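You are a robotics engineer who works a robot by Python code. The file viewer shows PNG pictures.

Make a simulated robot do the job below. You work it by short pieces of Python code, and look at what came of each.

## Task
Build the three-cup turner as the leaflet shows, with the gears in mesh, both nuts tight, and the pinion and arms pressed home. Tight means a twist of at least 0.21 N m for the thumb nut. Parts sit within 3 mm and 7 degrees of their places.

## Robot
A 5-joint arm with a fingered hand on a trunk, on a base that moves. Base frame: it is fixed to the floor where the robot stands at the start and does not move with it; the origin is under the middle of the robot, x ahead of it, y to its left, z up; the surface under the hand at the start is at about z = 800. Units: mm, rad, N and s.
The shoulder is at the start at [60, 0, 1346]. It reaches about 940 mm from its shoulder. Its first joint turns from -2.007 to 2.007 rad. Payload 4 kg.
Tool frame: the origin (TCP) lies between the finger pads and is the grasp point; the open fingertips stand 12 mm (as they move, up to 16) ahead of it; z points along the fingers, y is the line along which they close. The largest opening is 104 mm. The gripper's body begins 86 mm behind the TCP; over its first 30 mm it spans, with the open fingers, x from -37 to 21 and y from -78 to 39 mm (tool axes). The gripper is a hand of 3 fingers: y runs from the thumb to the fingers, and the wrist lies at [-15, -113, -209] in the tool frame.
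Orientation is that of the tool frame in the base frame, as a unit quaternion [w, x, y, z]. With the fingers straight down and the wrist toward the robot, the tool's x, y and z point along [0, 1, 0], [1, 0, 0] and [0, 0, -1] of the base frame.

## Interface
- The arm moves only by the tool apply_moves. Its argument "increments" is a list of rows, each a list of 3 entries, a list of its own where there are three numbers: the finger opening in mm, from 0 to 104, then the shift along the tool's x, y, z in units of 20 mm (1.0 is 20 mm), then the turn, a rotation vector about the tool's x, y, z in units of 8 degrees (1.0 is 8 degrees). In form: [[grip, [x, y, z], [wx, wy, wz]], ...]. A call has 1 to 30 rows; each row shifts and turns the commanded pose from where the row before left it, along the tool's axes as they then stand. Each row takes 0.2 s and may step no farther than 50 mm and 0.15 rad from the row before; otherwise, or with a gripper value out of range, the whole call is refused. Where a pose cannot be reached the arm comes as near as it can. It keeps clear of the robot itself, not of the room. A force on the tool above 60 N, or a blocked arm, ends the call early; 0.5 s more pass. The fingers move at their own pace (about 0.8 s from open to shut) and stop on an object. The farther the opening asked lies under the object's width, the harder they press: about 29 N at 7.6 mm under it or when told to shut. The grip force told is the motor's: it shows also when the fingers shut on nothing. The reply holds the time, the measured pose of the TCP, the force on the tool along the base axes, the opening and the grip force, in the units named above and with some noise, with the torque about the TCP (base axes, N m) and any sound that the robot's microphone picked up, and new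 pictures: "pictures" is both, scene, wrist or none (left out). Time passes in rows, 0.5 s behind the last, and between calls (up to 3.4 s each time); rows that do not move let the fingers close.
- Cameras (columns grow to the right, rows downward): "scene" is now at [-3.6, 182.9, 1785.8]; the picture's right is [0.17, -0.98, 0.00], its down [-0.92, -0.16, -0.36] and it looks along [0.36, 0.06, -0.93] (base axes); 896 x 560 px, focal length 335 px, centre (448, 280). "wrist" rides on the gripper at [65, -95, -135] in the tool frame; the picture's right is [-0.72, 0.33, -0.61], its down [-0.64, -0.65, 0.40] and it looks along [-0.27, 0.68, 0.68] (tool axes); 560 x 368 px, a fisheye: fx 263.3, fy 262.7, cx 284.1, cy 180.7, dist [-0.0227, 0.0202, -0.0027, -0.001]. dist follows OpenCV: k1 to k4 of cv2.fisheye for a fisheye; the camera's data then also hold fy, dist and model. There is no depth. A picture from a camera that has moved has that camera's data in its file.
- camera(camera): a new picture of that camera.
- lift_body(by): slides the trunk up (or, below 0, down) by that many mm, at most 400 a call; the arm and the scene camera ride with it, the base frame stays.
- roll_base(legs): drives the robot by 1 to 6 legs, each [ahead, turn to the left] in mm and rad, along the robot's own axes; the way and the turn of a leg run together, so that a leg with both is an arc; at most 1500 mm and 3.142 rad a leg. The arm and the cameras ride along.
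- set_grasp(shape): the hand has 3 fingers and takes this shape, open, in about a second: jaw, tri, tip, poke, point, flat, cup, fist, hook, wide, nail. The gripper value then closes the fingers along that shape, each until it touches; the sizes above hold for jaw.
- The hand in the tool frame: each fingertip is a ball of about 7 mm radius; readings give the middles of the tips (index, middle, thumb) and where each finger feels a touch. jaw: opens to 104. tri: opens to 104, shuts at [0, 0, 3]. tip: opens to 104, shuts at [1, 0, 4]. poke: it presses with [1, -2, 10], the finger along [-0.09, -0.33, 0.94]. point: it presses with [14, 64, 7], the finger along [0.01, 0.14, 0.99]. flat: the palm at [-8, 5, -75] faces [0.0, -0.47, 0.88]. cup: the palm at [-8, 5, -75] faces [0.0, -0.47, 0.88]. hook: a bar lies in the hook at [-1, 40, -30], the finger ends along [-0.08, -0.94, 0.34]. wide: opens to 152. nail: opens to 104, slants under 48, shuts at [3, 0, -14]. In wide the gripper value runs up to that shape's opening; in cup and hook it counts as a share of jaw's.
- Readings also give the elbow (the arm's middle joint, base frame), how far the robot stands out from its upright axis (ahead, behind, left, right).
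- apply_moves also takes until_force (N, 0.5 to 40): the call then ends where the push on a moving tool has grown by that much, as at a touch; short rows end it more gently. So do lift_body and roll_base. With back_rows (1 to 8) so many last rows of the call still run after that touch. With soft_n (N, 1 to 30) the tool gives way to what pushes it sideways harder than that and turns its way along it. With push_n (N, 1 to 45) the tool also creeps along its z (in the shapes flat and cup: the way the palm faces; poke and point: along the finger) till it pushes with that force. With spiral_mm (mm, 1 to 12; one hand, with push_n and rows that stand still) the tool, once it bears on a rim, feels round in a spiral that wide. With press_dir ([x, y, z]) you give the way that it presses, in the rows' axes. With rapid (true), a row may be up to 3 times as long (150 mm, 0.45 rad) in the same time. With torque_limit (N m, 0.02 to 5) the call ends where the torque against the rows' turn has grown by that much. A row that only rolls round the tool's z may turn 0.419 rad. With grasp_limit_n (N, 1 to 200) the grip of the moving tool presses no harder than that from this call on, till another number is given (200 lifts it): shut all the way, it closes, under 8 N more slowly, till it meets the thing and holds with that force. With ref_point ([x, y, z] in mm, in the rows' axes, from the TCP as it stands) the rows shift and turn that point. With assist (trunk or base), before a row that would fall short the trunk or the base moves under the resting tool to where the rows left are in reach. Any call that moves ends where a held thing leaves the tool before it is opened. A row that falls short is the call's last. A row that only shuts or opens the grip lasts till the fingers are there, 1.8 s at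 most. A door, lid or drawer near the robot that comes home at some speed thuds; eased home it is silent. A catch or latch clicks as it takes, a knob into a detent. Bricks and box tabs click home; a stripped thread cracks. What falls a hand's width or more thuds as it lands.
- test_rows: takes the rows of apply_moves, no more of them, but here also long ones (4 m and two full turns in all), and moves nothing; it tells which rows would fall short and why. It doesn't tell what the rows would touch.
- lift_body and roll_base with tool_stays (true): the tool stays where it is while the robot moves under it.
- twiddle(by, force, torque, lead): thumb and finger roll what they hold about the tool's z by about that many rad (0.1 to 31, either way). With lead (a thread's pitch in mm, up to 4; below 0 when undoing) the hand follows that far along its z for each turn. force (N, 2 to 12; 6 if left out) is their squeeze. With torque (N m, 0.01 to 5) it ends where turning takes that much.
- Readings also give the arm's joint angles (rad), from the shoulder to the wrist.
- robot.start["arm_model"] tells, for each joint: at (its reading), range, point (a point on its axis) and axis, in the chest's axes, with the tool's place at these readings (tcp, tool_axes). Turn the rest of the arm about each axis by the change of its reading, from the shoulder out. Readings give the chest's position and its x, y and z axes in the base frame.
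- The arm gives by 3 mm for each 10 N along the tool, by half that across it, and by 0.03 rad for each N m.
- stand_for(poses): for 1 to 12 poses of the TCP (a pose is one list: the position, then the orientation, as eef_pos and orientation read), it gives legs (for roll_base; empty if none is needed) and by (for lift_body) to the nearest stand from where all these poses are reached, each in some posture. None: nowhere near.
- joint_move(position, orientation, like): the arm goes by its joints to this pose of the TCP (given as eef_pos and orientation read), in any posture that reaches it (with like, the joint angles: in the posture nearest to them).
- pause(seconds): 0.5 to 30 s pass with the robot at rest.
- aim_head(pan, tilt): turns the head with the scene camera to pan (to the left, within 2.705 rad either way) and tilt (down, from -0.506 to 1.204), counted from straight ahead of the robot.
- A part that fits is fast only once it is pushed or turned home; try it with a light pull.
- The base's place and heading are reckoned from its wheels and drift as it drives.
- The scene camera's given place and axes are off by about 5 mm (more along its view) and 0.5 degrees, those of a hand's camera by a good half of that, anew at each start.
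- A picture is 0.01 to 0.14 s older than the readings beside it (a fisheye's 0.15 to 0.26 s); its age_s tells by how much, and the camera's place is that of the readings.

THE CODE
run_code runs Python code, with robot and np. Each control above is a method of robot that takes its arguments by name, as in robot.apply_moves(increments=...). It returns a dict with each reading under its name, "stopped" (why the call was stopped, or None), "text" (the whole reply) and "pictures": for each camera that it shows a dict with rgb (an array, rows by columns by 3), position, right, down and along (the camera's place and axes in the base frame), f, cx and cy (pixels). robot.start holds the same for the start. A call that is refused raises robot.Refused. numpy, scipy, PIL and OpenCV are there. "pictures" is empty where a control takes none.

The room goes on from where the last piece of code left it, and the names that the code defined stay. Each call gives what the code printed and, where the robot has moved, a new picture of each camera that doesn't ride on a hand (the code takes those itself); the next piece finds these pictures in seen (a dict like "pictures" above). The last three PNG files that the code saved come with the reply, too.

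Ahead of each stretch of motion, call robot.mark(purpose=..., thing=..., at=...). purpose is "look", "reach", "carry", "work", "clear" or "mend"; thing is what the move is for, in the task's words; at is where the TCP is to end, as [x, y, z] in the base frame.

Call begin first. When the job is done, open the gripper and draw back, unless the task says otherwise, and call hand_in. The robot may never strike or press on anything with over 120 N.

Request:
begin()

```text
The code runs in /workdir/runs/start0.
clock: 0.0
eef_pos: [453.2, 29.0, 1022.1]
orientation: [0.159, 0.684, 0.687, 0.189]
contact_force: [0.0, 0.0, 1.0]
ft_torque: [0.0, 0.0, 0.01]
opening: 103.7
gripper_force: 0.1
shape: jaw
fingertips: [[5.8, 57.7, 3.1], [-10.2, 58.7, 3.4], [0.0, -59.0, 2.0]]
joint angles: [-0.033, 1.033, 0.0, 2.548, 0.0, -1.583, 0.044]
elbow: [369.0, 7.2, 1485.6]
trunk travel left (down, up): [-859.0, 131.0]
robot x, y, heading: [0.2, -3.4, -0.002]
stands out: [516.0, 286.0, 326.0, 326.0]
chest position: [-0.6, 1.0, 1345.2]
chest axes: [[1.0, 0.0, 0.0], [0.0, 1.0, -0.0001], [0.0, 0.0001, 1.0]]
head pan, tilt: [0.173, 1.201]
at 0 s; pictures: scene
```

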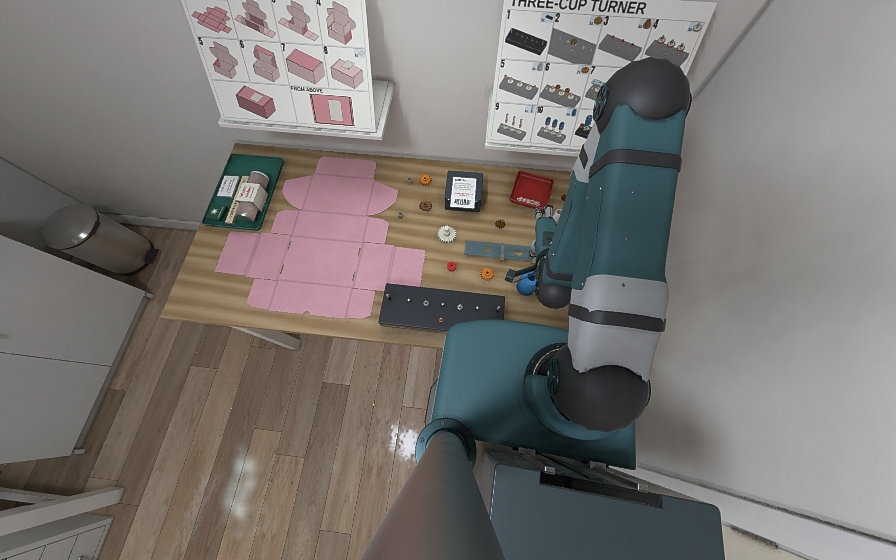

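```python
import numpy as np, cv2, json
from PIL import Image
print({k:v for k,v in robot.start.items() if k not in('pictures','text')})
s=robot.camera(camera='scene'); w=robot.camera(camera='wrist')
print(s['text']); print(w['text'])
for n,r in(('scene',s),('wrist',w)):
    p=r['pictures'][n]; print({k:v for k,v in p.items() if k!='rgb'})
im=s['pictures']['scene']['rgb']
Image.fromarray(im[0:170,470:730]).resize((1300,850),Image.LANCZOS).save('a.png')
Image.fromarray(im[150:350,360:620]).resize((1300,1000),Image.LANCZOS).save('b.png')
Image.fromarray(w['pictures']['wrist']['rgb']).resize((1120,736),Image.LANCZOS).save('c.png')
print([m for m in dir(robot) if not m.startswith('_')])
```

```text
{'stopped': None, 'clock': 0.0, 'eef_pos': [453.2, 29.0, 1022.1], 'orientation': [0.159, 0.684, 0.687, 0.189], 'contact_force': [0.0, 0.0, 1.0], 'ft_torque': [0.0, 0.0, 0.01], 'opening': 103.7, 'gripper_force': 0.1, 'shape': 'jaw', 'fingertips': [[5.8, 57.7, 3.1], [-10.2, 58.7, 3.4], [0.0, -59.0, 2.0]], 'joint angles': [-0.033, 1.033, 0.0, 2.548, 0.0, -1.583, 0.044], 'elbow': [369.0, 7.2, 1485.6], 'trunk travel left (down, up)': [-859.0, 131.0], 'robot x, y, heading': [0.2, -3.4, -0.002], 'stands out': [516.0, 286.0, 326.0, 326.0], 'chest position': [-0.6, 1.0, 1345.2], 'chest axes': [[1.0, 0.0, 0.0], [0.0, 1.0, -0.0001], [0.0, 0.0001, 1.0]], 'head pan, tilt': [0.173, 1.201], 'arm_model': {'at': [-0.03246, 1.03289, 0.0, 2.54731, 0.0, -1.58354, 0.04363], 'range': [[-1.95477, 1.95477], [-0.31416, 2.70526], [0.0, 0.0], [0.03491, 2.56563], [0.0, 0.0], [-2.00713, 2.00713], [-3.00197, 3.00197]], 'point': [[60.0, -0.1, -99.9], [60.0, -0.1, 0.1], [147.3, 2.7, 52.2], [370.4, 10.0, 141.9], [356.0, 9.5, 23.3], [253.7, 6.2, -195.1], [317.4, 8.3, -224.0]], 'axis': [[0.0, 0.0001, -1.0], [-0.0325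, 0.9995, 0.0001], [0.0, 0.0, 0.0], [-0.0325, 0.9995, 0.0001], [0.0, 0.0, 0.0], [-0.0325, 0.9995, 0.0001], [0.9102, 0.0296, -0.4132]], 'slides': [False, False, False, False, False, False, False], 'tcp': [453.1, 29.3, -323.8], 'tool_axes': [[-0.0145, 0.9991, 0.0398], [0.8784, -0.0063, 0.478], [0.4778, 0.0418, -0.8775]]}}
taken
taken
{'position': array([  -3.6,  182.9, 1785.8]), 'right': array([ 1.723e-01, -9.850e-01,  1.000e-04]), 'down': array([-0.9181, -0.1606, -0.3623]), 'along': array([ 0.3569,  0.0624, -0.9321]), 'f': 335.2, 'cx': 448.0, 'cy': 280.0, 'age_s': 0.035}
{'position': array([ 303.9,   89.2, 1098.3]), 'right': array([ 0.0065, -0.7467,  0.6651]), 'down': array([-0.3718, -0.6192, -0.6916]), 'along': array([ 0.9283, -0.2428, -0.2816]), 'f': 263.3, 'cx': 284.1, 'cy': 180.7, 'fy': 262.7, 'dist': array([-0.0227,  0.0202, -0.0027, -0.001 ]), 'model': 'fisheye', 'age_s': 0.212}
['Refused', 'start']
at 0 s; pictures: a.png, b.png, c.png
```

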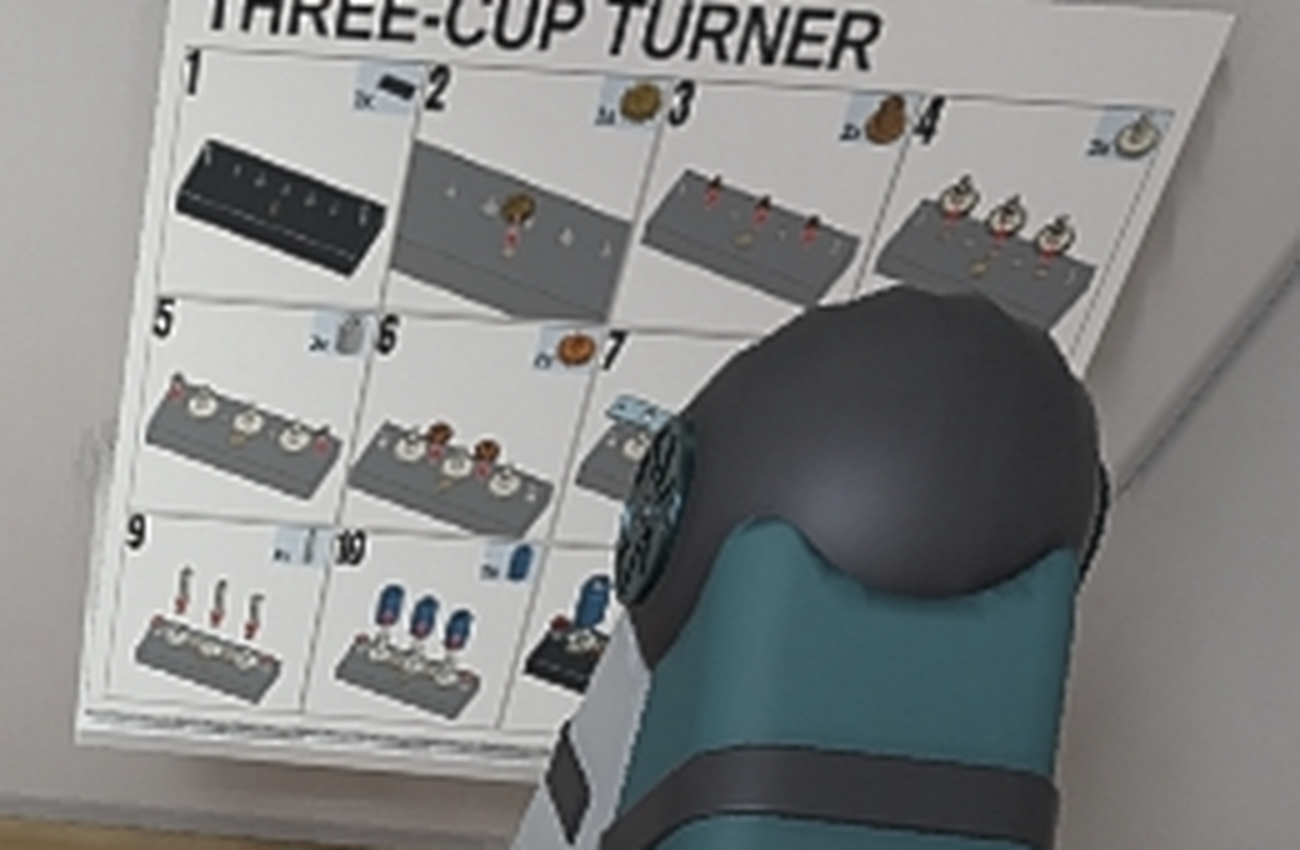

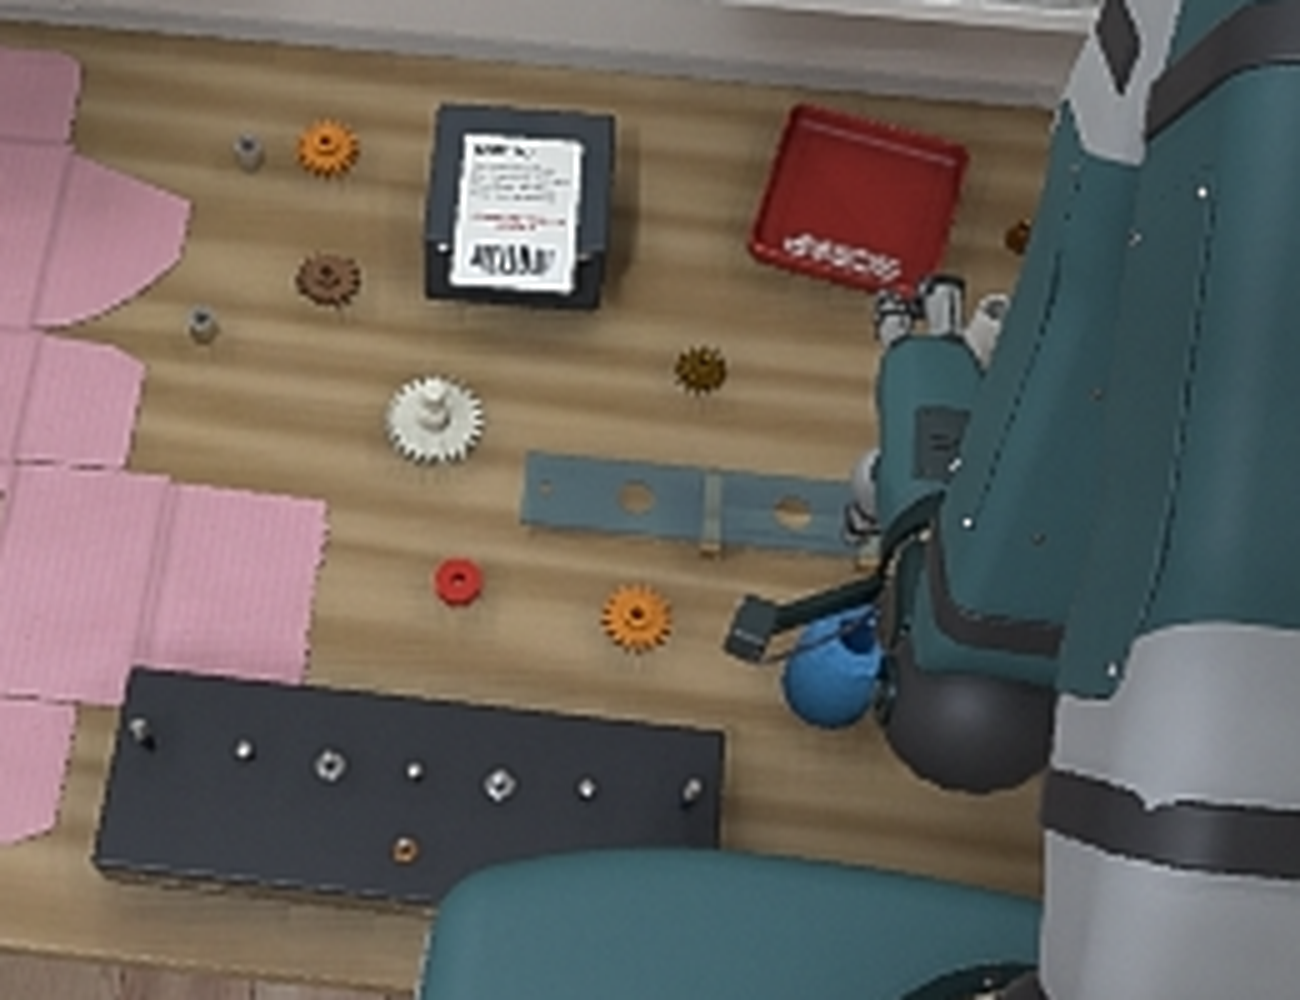

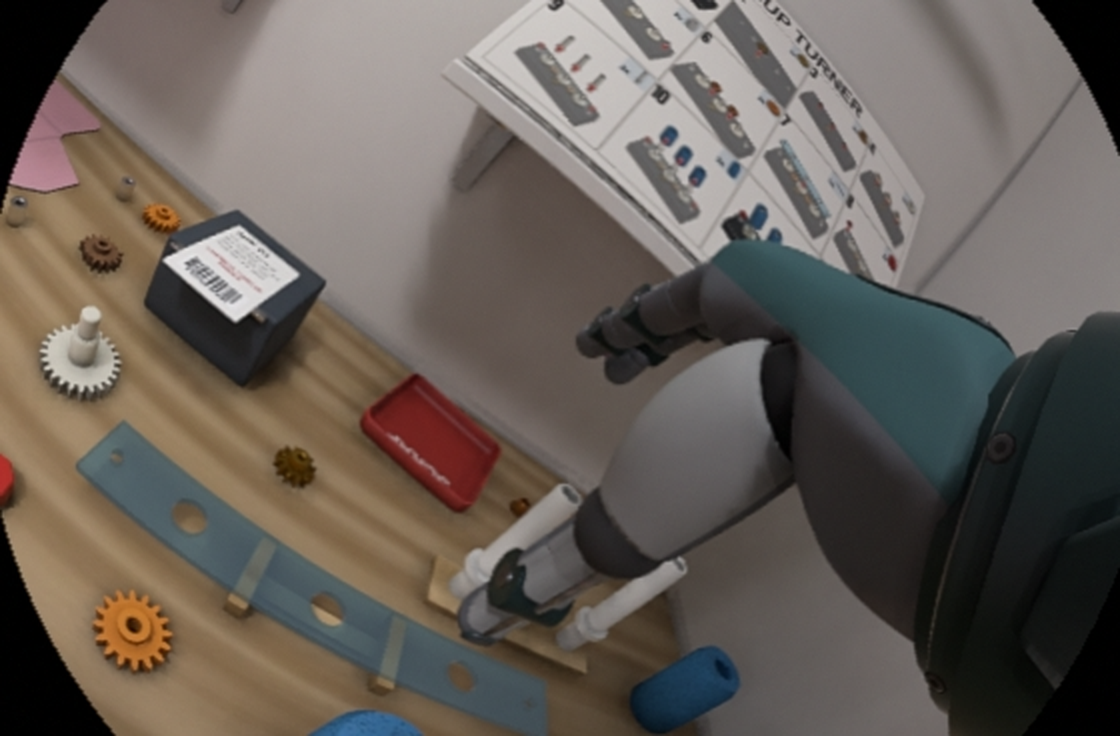

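```python
from scipy.spatial.transform import Rotation as Rot
def ray(p,u,v):
    if p.get('model')=='fisheye':
        K=np.array([[p['f'],0,p['cx']],[0,p['fy'],p['cy']],[0,0,1.]])
        xd=(u-p['cx'])/p['f']; yd=(v-p['cy'])/p['fy']; td=np.hypot(xd,yd); t=td; k=p['dist']
        for _ in range(20):
            t=td/(1+k[0]*t**2+k[1]*t**4+k[2]*t**6+k[3]*t**8)
        c=np.array([np.sin(t)*xd/max(td,1e-9),np.sin(t)*yd/max(td,1e-9),np.cos(t)])
    else:
        c=np.array([(u-p['cx'])/p['f'],(v-p['cy'])/p['f'],1.])
    d=c[0]*np.array(p['right'])+c[1]*np.array(p['down'])+c[2]*np.array(p['along'])
    return d/np.linalg.norm(d)
def hit(p,u,v,z):
    d=ray(p,u,v); o=np.array(p['position']); return o+d*(z-o[2])/d[2]
def proj(p,X):
    X=np.asarray(X,float); D=X-np.array(p['position'])
    x=D@np.array(p['right']); y=D@np.array(p['down']); z=D@np.array(p['along'])
    if p.get('model')=='fisheye':
        r=np.hypot(x,y); t=np.arctan2(r,z); k=p['dist']
        td=t*(1+k[0]*t**2+k[1]*t**4+k[2]*t**6+k[3]*t**8); r=np.maximum(r,1e-9)
        return np.stack([p['cx']+p['f']*td*x/r,p['cy']+p['fy']*td*y/r],-1)
    return np.stack([p['cx']+p['f']*x/z,p['cy']+p['f']*y/z],-1)
def tri(obs):
    A=np.zeros((3,3)); b=np.zeros(3)
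    for p,u,v in obs:
        d=ray(p,u,v); M=np.eye(3)-np.outer(d,d); A+=M; b+=M@np.array(p['position'])
    X=np.linalg.solve(A,b)
    return X,[np.round(proj(p,X)-[u,v],1) for p,u,v in obs]
def shot(cam,n=6):
    ps=[robot.camera(camera=cam)['pictures'][cam] for _ in range(n)]
    p=dict(ps[-1]); p['rgb']=np.mean([q['rgb'].astype(float) for q in ps],0).round().astype(np.uint8)
    for k in('position','right','down','along'): p[k]=np.mean([q[k] for q in ps],0)
    return p
def crop(p,x0,y0,x1,y1,sc,name,gam=1.0):
    im=p['rgb'][y0:y1,x0:x1]
    im=(255*(im/255.)**gam).astype(np.uint8)
    Image.fromarray(im).resize(((x1-x0)*sc,(y1-y0)*sc),Image.LANCZOS).save(name)
np.set_printoptions(precision=2,suppress=True)
S0=shot('scene'); W0=shot('wrist')
def b(u,v): return (360+u/5-.5,150+v/5-.5)
for n,(u,v),z in [('baseFL',(131,669),830),('baseFR',(724,733),830),('baseNL',(95,860),830),('studL',(145,738),830),('studR',(690,795),830),('motor',(405,850),830),('pinion',(700,370),808),('white',(435,420),806),('nut',(458,581),810),('or1',(636,617),806),('or2',(327,148),806),('brown',(328,280),806),('sp1',(248,150),810),('sp2',(203,324),810),('bush',(1020,238),805),('tableN',(0,950),800),('tableF',(600,70),800)]:
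    print(n,hit(S0,*b(u,v),z))
print('box',tri([(S0,*b(465,135)),(W0,237/2-.25,224/2-.25)]))
print('pinion',tri([(S0,*b(700,368)),(W0,295/2-.25,464/2-.25)]))
print('or1',tri([(S0,*b(636,614)),(W0,133/2-.25,625/2-.25)]))
print('leaf BL',tri([(S0,470+76/5,742/5),(W0,443/2,70/2)]))
print('leaf TR',tri([(S0,470+1236/5,16/5),(W0,926/2,190/2)]))
print(hit(S0,448,325,1290),hit(S0,448,325,1250))
crop(S0,470,0,730,170,5,'a.png'); crop(W0,220,0,480,160,5,'b.png')
```

```text
baseFL [319.03 432.03 830.  ]
baseFR [340.42  71.41 830.  ]
baseNL [199.41 424.3  830.  ]
studL [277.41 413.2  830.  ]
studR [298.44  86.9  830.  ]
motor [236.48 247.14 830.  ]
pinion [600.5  113.45 808.  ]
white [533.6  281.88 806.  ]
nut [419.72 246.92 810.  ]
or1 [416.38 132.11 806.  ]
or2 [736.13 395.54 806.  ]
brown [628.27 373.19 806.  ]
sp1 [721.8  449.35 810.  ]
sp2 [576.86 448.79 810.  ]
bush [745.37 -93.35 805.  ]
tableN [143.26 473.72 800.  ]
tableF [842.81 214.27 800.  ]
box (array([709.26, 291.75, 876.91]), [array([ 0.2, -0.1]), array([-0.4, -0. ])])
pinion (array([605.8 , 111.68, 803.25]), [array([ 0.5, -0.1]), array([-1. , -0.3])])
or1 (array([423.84, 131.44, 791.18]), [array([-0. ,  0.3]), array([ 0.3, -0.7])])
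leaf BL (array([ 644.83,  195.47, 1091.35]), [array([ 0.6, -0.2]), array([-1.2, -0.5])])
leaf TR (array([ 820.38, -208.91, 1369.78]), [array([-0.,  0.]), array([ 0., -0.])])
[ 114.52  203.55 1290.  ] [ 124.05  205.21 1250.  ]
at 0 s; pictures: a.png, b.png
```

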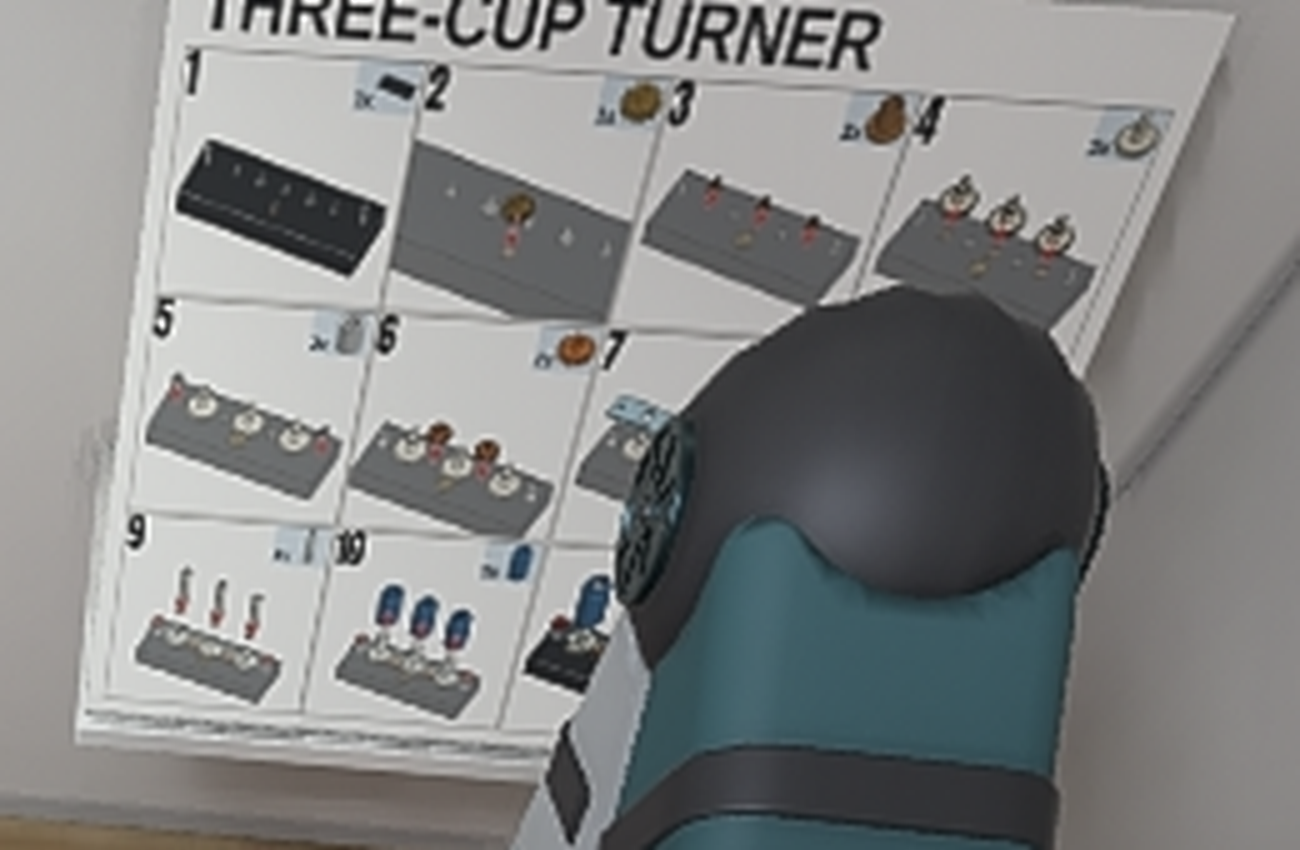

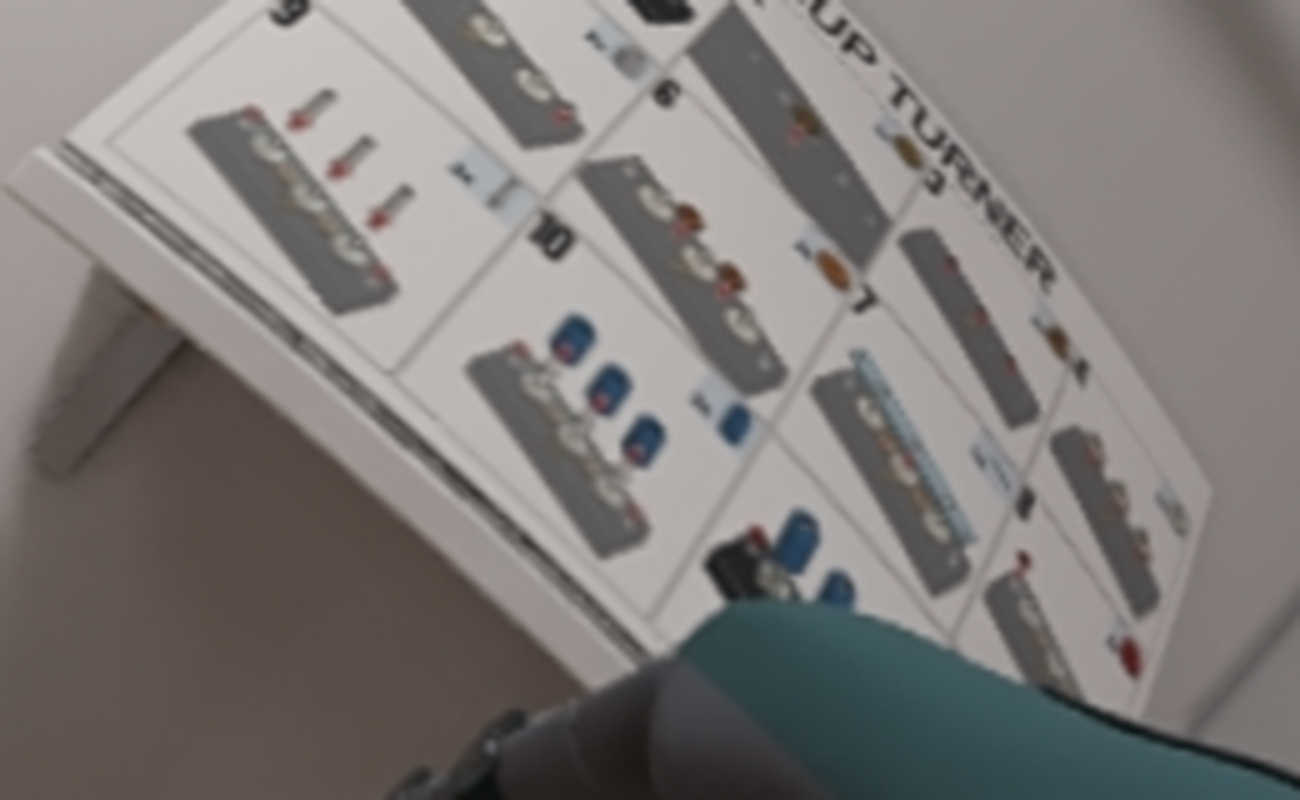

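```python
from scipy.optimize import least_squares
AM=robot.start['arm_model']; JI=[0,1,3,5,6]
def fk_chest(q):
    R=np.eye(3); t=np.zeros(3); pts=[]
    for i in JI:
        a=np.array(AM['axis'][i]); a=a/np.linalg.norm(a); p=np.array(AM['point'][i])
        pts.append(R@p+t)
        Ri=Rot.from_rotvec(a*(q[i]-AM['at'][i])).as_matrix()
        t=t+R@(p-Ri@p); R=R@Ri
    return R@np.array(AM['tcp'])+t, R@np.array(AM['tool_axes']).T, pts
def q2R(q): return Rot.from_quat([q[1],q[2],q[3],q[0]]).as_matrix()
def R2q(R):
    x=Rot.from_matrix(R).as_quat(); return [float(x[3]),float(x[0]),float(x[1]),float(x[2])]
def ik_down(P,chest,head=0.,zdir=(0,0,-1)):
    Rc=Rot.from_euler('z',head).as_matrix(); Pc=Rc.T@(np.array(P,float)-chest); zd=Rc.T@np.array(zdir,float)
    def full(x):
        q=np.zeros(7); q[JI]=x; return q
    def f(x):
        p,R,_=fk_chest(full(x)); return np.r_[p-Pc,300*(R[:,2]-zd)]
    x0=[-np.arctan2(Pc[1],Pc[0]-60),1.3,1.8,-0.8,0]
    r=least_squares(f,x0); p,R,pts=fk_chest(full(r.x))
    ok=all(AM['range'][i][0]<=x<=AM['range'][i][1] for i,x in zip(JI,r.x)) and r.cost<0.5
    return r.x,Rc@R,ok,[Rc@p_+chest for p_ in pts]
for cz in(1345,1250,1200,1100):
    print('chest z',cz)
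    for P in[(243,247,850),(243,247,930),(298,90,860),(298,90,930),(290,150,1020),(280,410,860),(603,112,810),(745,-93,806),(736,395,806),(722,449,810),(577,449,810),(420,132,806)]:
        x,R,ok,pts=ik_down(P,np.array([0,0,cz]))
        print('  ',P,x,ok,'yaw',round(np.degrees(np.arctan2(R[1,1],R[0,1])),1),'elbow',pts[2].round(0))
```

```text
chest z 1345
   (243, 247, 850) [-0.88  1.34  2.32 -1.17  0.  ] True yaw 50.7 elbow [ 275.  262. 1385.]
   (243, 247, 930) [-0.88  1.07  2.52 -1.1   0.  ] True yaw 50.7 elbow [ 260.  244. 1474.]
   (298, 90, 860) [-0.3   1.41  2.44 -1.35 -0.  ] True yaw 17.3 elbow [ 385.  101. 1364.]
   (298, 90, 930) [-0.3   1.17  2.63 -1.3  -0.  ] False yaw 17.3 elbow [ 372.   97. 1443.]
   (290, 150, 1020) [-0.52  0.73  2.78 -1.01 -0.  ] False yaw 30.0 elbow [ 280.  127. 1573.]
   (280, 410, 860) [-1.05  1.22  1.97 -0.7   0.  ] True yaw 59.9 elbow [ 226.  287. 1425.]
   (603, 112, 810) [-0.18  1.41  1.55 -0.47 -0.  ] True yaw 10.1 elbow [ 396.   60. 1362.]
   (745, -93, 806) [ 0.16  1.67  0.83 -0.   -0.  ] True yaw -9.0 elbow [ 390.  -52. 1276.]
   (736, 395, 806) [-0.51  1.93  0.21  0.29  0.01] False yaw 28.8 elbow [ 325.  148. 1190.]
   (722, 449, 810) [-0.58  1.92  0.21  0.29  0.01] False yaw 32.5 elbow [ 316.  166. 1193.]
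   (577, 449, 810) [-0.69  1.63  0.9  -0.03  0.  ] True yaw 39.7 elbow [ 319.  215. 1288.]
   (420, 132, 806) [-0.31  1.4   2.04 -0.95 -0.  ] True yaw 17.9 elbow [ 384.  105. 1365.]
chest z 1250
   (243, 247, 850) [-0.88  1.02  2.56 -1.08  0.  ] True yaw 50.7 elbow [ 255.  238. 1397.]
   (243, 247, 930) [-0.88  0.67  2.71 -0.88  0.  ] False yaw 50.7 elbow [ 212.  186. 1493.]
   (298, 90, 860) [-0.3   1.07  2.69 -1.26 -0.  ] False yaw 17.3 elbow [ 361.   94. 1380.]
   (298, 90, 930) [-0.3   0.73  2.84 -1.08 -0.  ] False yaw 17.3 elbow [ 304.   76. 1477.]
   (290, 150, 1020) [-0.52  0.16  2.89 -0.56 -0.  ] False yaw 30.0 elbow [ 139.   46. 1579.]
   (280, 410, 860) [-1.05  0.94  2.15 -0.59  0.  ] True yaw 59.9 elbow [ 208.  256. 1421.]
   (603, 112, 810) [-0.18  1.14  1.77 -0.42 -0.  ] True yaw 10.1 elbow [ 379.   57. 1356.]
   (745, -93, 806) [ 0.16  1.37  1.15 -0.02 -0.  ] True yaw -9.0 elbow [ 396.  -53. 1281.]
   (736, 395, 806) [-0.51  1.8   0.21  0.46  0.  ] False yaw 29.1 elbow [ 341.  157. 1136.]
   (722, 449, 810) [-0.58  1.79  0.21  0.45  0.01] False yaw 32.8 elbow [ 330.  176. 1138.]
   (577, 449, 810) [-0.69  1.34  1.19 -0.04  0.  ] True yaw 39.7 elbow [ 321.  217. 1290.]
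   (420, 132, 806) [-0.31  1.11  2.28 -0.89 -0.  ] True yaw 17.9 elbow [ 365.   98. 1368.]
chest z 1200
   (243, 247, 850) [-0.88  0.81  2.66 -0.97  0.  ] False yaw 50.7 elbow [ 232.  210. 1407.]
   (243, 247, 930) [-0.88  0.42  2.77 -0.69  0.  ] False yaw 50.7 elbow [ 169.  133. 1495.]
   (298, 90, 860) [-0.3   0.84  2.8  -1.15 -0.  ] False yaw 17.3 elbow [ 325.   83. 1398.]
   (298, 90, 930) [-0.3   0.42  2.92 -0.84 -0.  ] False yaw 17.3 elbow [ 225.   51. 1494.]
   (290, 150, 1020) [-0.52 -0.14  2.89 -0.25 -0.  ] False yaw 30.0 elbow [  50.   -6. 1541.]
   (280, 410, 860) [-1.05  0.78  2.22 -0.51  0.  ] True yaw 59.9 elbow [ 193.  229. 1415.]
   (603, 112, 810) [-0.18  1.01  1.85 -0.37 -0.  ] True yaw 10.1 elbow [ 362.   54. 1350.]
   (745, -93, 806) [ 0.16  1.24  1.25  0.   -0.  ] True yaw -9.0 elbow [ 389.  -52. 1275.]
   (736, 395, 806) [-0.51  1.63  0.42  0.45 -0.  ] True yaw 29.2 elbow [ 354.  164. 1144.]
   (722, 449, 810) [-0.58  1.72  0.21  0.54  0.  ] False yaw 32.9 elbow [ 336.  180. 1112.]
   (577, 449, 810) [-0.69  1.22  1.29 -0.01  0.  ] True yaw 39.7 elbow [ 315.  212. 1283.]
   (420, 132, 806) [-0.31  0.94  2.38 -0.82 -0.  ] True yaw 17.9 elbow [ 341.   91. 1371.]
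chest z 1100
   (243, 247, 850) [-0.88  0.31  2.78 -0.6   0.  ] False yaw 50.7 elbow [ 148.  108. 1412.]
   (243, 247, 930) [-0.88 -0.1   2.78 -0.19  0.  ] False yaw 50.7 elbow [  63.    3. 1441.]
   (298, 90, 860) [-0.3   0.21  2.94 -0.66 -0.  ] False yaw 17.3 elbow [ 162.   32. 1424.]
   (298, 90, 930) [-0.3  -0.27  2.94 -0.17 -0.  ] False yaw 17.3 elbow [   7.  -17. 1437.]
   (290, 150, 1020) [-0.52 -0.56  2.76  0.3  -0.  ] False yaw 30.0 elbow [ -68.  -74. 1408.]
   (280, 410, 860) [-1.05  0.47  2.3  -0.27  0.  ] True yaw 59.9 elbow [ 154.  162. 1386.]
   (603, 112, 810) [-0.18  0.74  1.96 -0.21 -0.  ] True yaw 10.1 elbow [ 313.   45. 1325.]
   (745, -93, 806) [ 0.16  1.01  1.38  0.11 -0.  ] True yaw -9.0 elbow [ 364.  -48. 1248.]
   (736, 395, 806) [-0.51  1.32  0.73  0.44 -0.  ] True yaw 29.2 elbow [ 355.  165. 1147.]
   (722, 449, 810) [-0.58  1.43  0.5   0.56  0.  ] True yaw 33.1 elbow [ 346.  186. 1109.]
   (577, 449, 810) [-0.69  0.99  1.41  0.1   0.  ] True yaw 39.7 elbow [ 294.  194. 1255.]
   (420, 132, 806) [-0.31  0.56  2.52 -0.59 -0.  ] True yaw 17.9 elbow [ 262.   65. 1367.]
at 0 s; pictures: none, as the robot has not moved
```

```python
def rectify(p,O,ex,ey,w,h,res):
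    gx,gy=np.meshgrid(np.arange(0,w,res),np.arange(0,h,res))
    X=np.array(O,float)+gx[...,None]*np.array(ex,float)+gy[...,None]*np.array(ey,float)
    uv=proj(p,X).astype(np.float32)
    return cv2.remap(p['rgb'],uv[...,0],uv[...,1],cv2.INTER_LANCZOS4)
W0=shot('wrist',20); S0=shot('scene',20)
up=np.array([175,0,278.]); up/=np.linalg.norm(up)
O=np.array([645,215,1091.])+up*140
a=rectify(W0,O,[0,-1,0],-up,440,180,0.3); c=rectify(S0,O,[0,-1,0],-up,440,180,0.3)
Image.fromarray(np.vstack([a,c])).save('a.png')
crop(S0,180,0,410,150,6,'b.png')
```

```text
at 0 s; pictures: a.png, b.png
```

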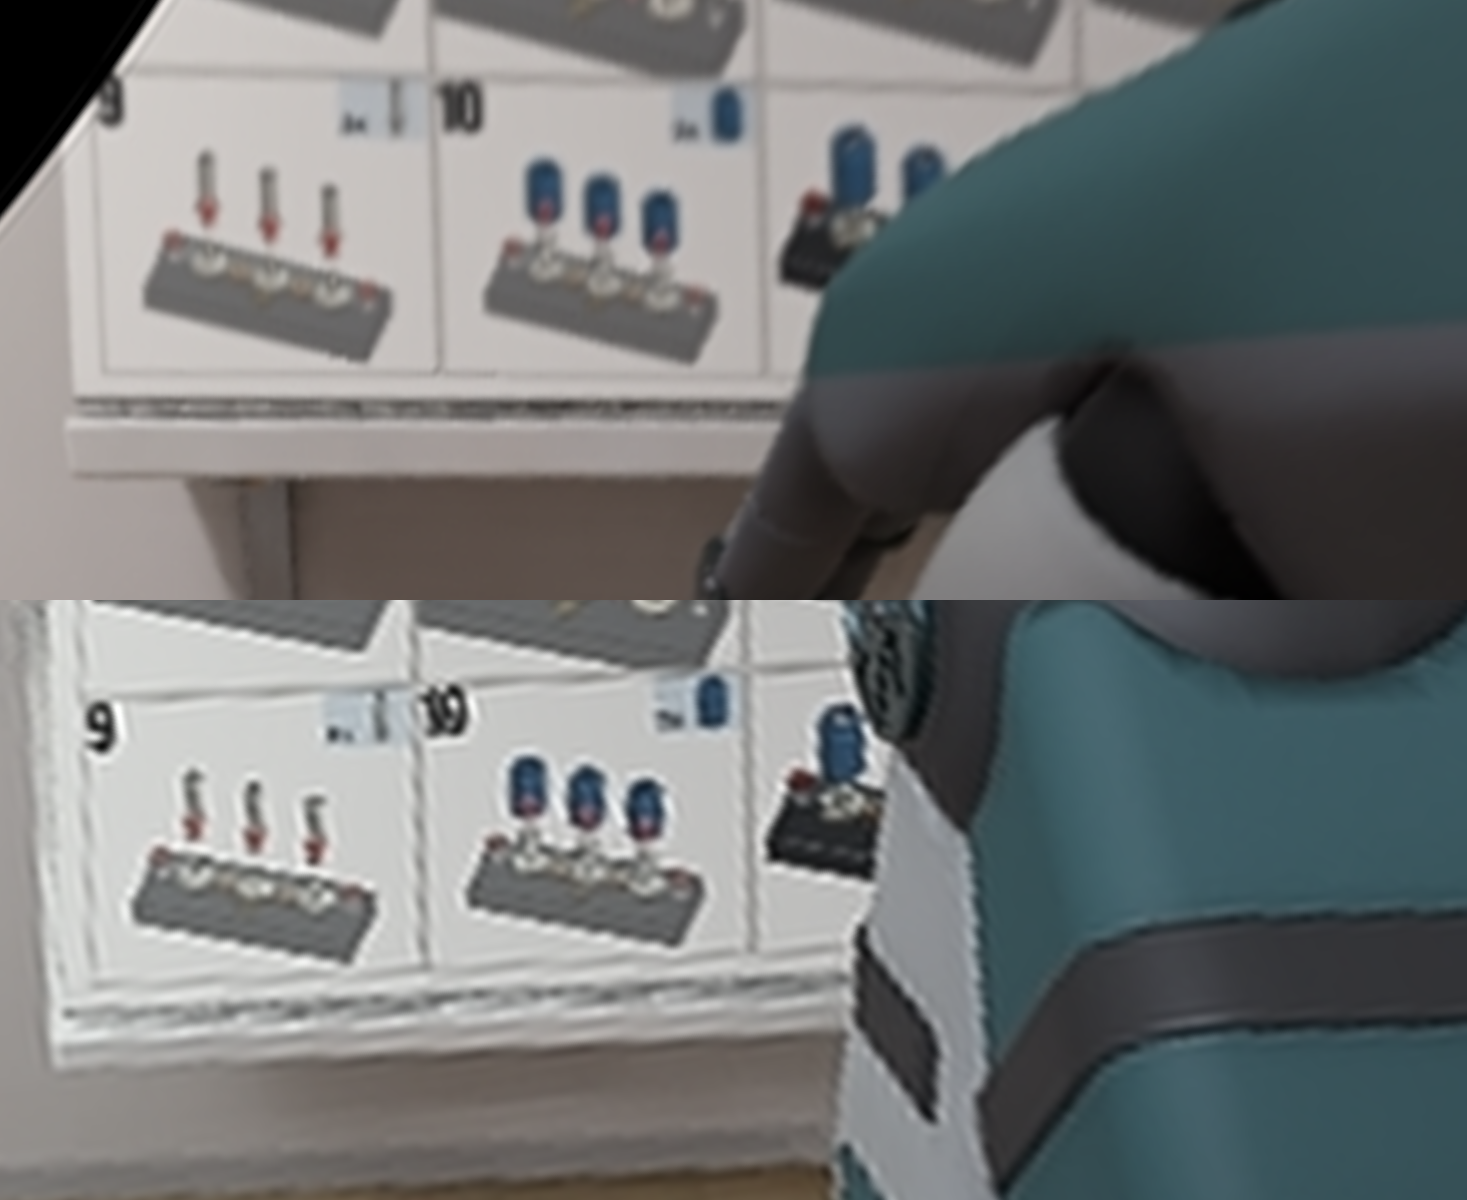

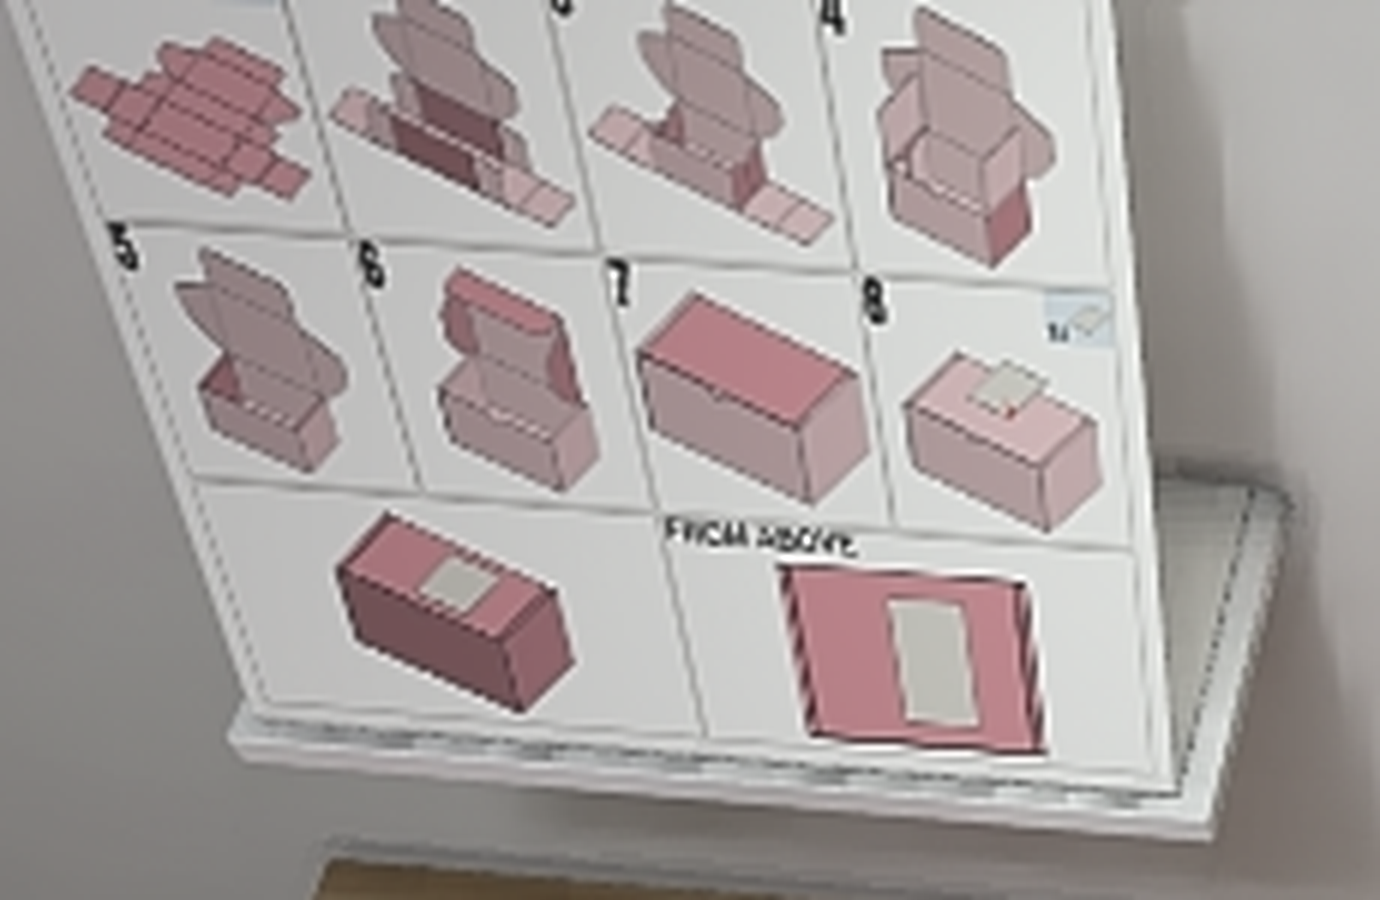

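```python
ST={'r':robot.start,'grip':104.}
LOG=[]
def upd(r):
    ST['r']=r; LOG.append({k:v for k,v in r.items() if k not in('pictures','text')}); return r
def cur():
    r=ST['r']; return np.array(r['eef_pos'],float), q2R(r['orientation'])
def chest():
    r=ST['r']; ax=np.array(r['chest axes']); return np.array(r['chest position'],float), np.arctan2(ax[0][1],ax[0][0])
def show(r=None):
    r=r or ST['r']; R=q2R(r['orientation'])
    print('t',r['clock'],'stop',r['stopped'],'| pos',r['eef_pos'],'z',R[:,2].round(3).tolist(),'yaw',round(np.degrees(np.arctan2(R[1,1],R[0,1])),1),'| F',r['contact_force'],'T',r['ft_torque'],'| open',r['opening'],'gf',r['gripper_force'],'| chest',r['chest position'])
def rows_from(poses,grips,start=None):
    p0,R0=start or cur(); rows=[]
    for (p,R),g in zip(poses,grips):
        d=R0.T@(p-p0)/20; w=Rot.from_matrix(R0.T@R).as_rotvec()/np.radians(8)
        rows.append([float(g),[float(x) for x in d],[float(x) for x in w]]); p0,R0=p,R
    return rows
def fk_base(x):
    c,h=chest(); Rc=Rot.from_euler('z',h).as_matrix(); q=np.zeros(7); q[JI]=x
    p,R,_=fk_chest(q); return Rc@p+c,Rc@R
c,h=chest()
goal=(275,275,960)
x1,R1,ok,pts=ik_down(goal,c,h); print(x1,ok)
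x0=np.array(ST['r']['joint angles'])[JI]
N=11; s=(1-np.cos(np.pi*np.arange(1,N+1)/N))/2; s=0.5*s+0.5*np.arange(1,N+1)/N
poses=[fk_base(x0+(x1-x0)*t) for t in s]
for p,R in poses: print(p)
rows=rows_from(poses,[104]*N)
print(max(np.linalg.norm(r[1])*20 for r in rows),max(np.linalg.norm(r[2])*np.radians(8) for r in rows))
print(robot.test_rows(increments=rows)['text'])
```

```text
[-0.86  0.92  2.49 -0.91  0.  ] True
[ 448.96   48.35 1016.52]
[ 443.25   72.04 1010.42]
[ 433.93  100.31 1003.27]
[420.29 131.26 995.56]
[402.21 162.65 987.85]
[380.41 192.24 980.61]
[356.31 218.24 974.25]
[331.87 239.53 969.  ]
[309.09 255.81 964.93]
[289.73 267.41 961.97]
[275. 275. 960.]
37.46759927215112 0.11548332903034549
every row is in reach
fingertips at the last pose, as now bent (base frame): [[308.0, 323.0, 956.0], [322.0, 313.0, 955.0], [236.0, 231.0, 957.0]]
at 0 s; pictures: scene
```

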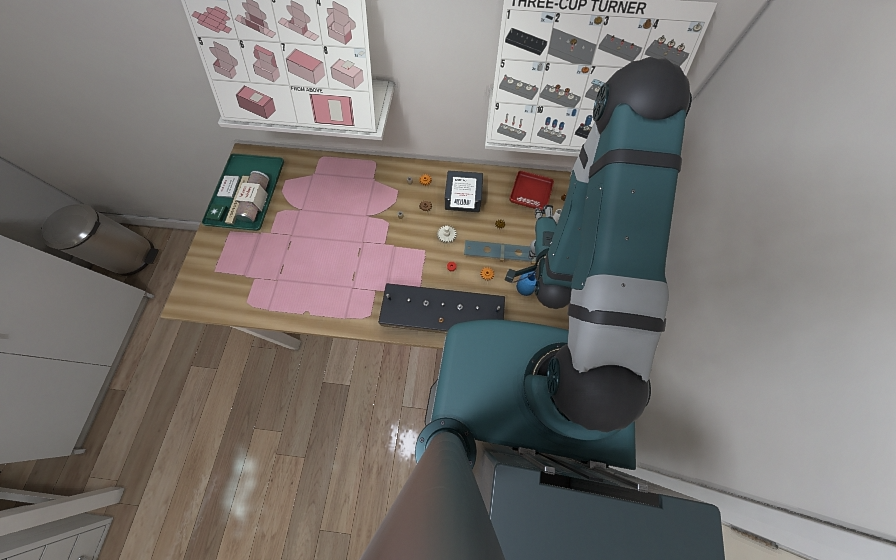

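```python
robot.mark(purpose='look',thing='leaflet, parts and base',at=list(goal))
r=upd(robot.apply_moves(increments=rows,pictures='none')); print(r['text'])
S1=shot('scene',12); W1=shot('wrist',12)
crop(S1,470,0,730,170,5,'a.png'); crop(S1,450,150,690,350,6,'b.png'); crop(W1,0,0,560,368,3,'c.png')
```

```text
clock: 2.6
eef_pos: [276.8, 273.2, 959.8]
orientation: [0.001, 0.348, 0.938, -0.003]
contact_force: [-0.4, 0.1, 0.5]
ft_torque: [0.02, -0.03, 0.02]
opening: 103.7
gripper_force: 0.1
shape: jaw
fingertips: [[5.8, 57.7, 3.1], [-10.2, 58.7, 3.4], [0.0, -59.0, 2.0]]
joint angles: [-0.859, 0.925, 0.0, 2.487, 0.0, -0.913, -0.005]
elbow: [252.1, 222.4, 1519.6]
joints allow a turn about the tool's z of: [0.0, 0.0]
trunk travel left (down, up): [-859.0, 131.0]
robot x, y, heading: [0.2, -3.4, -0.002]
stands out: [340.0, 286.0, 332.0, 326.0]
chest position: [-0.8, 1.3, 1345.2]
chest axes: [[1.0, 0.0, 0.0002], [0.0, 1.0, -0.0003], [-0.0002, 0.0003, 1.0]]
head pan, tilt: [0.173, 1.201]
at 3 s; pictures: scene, a.png, b.png, c.png
```

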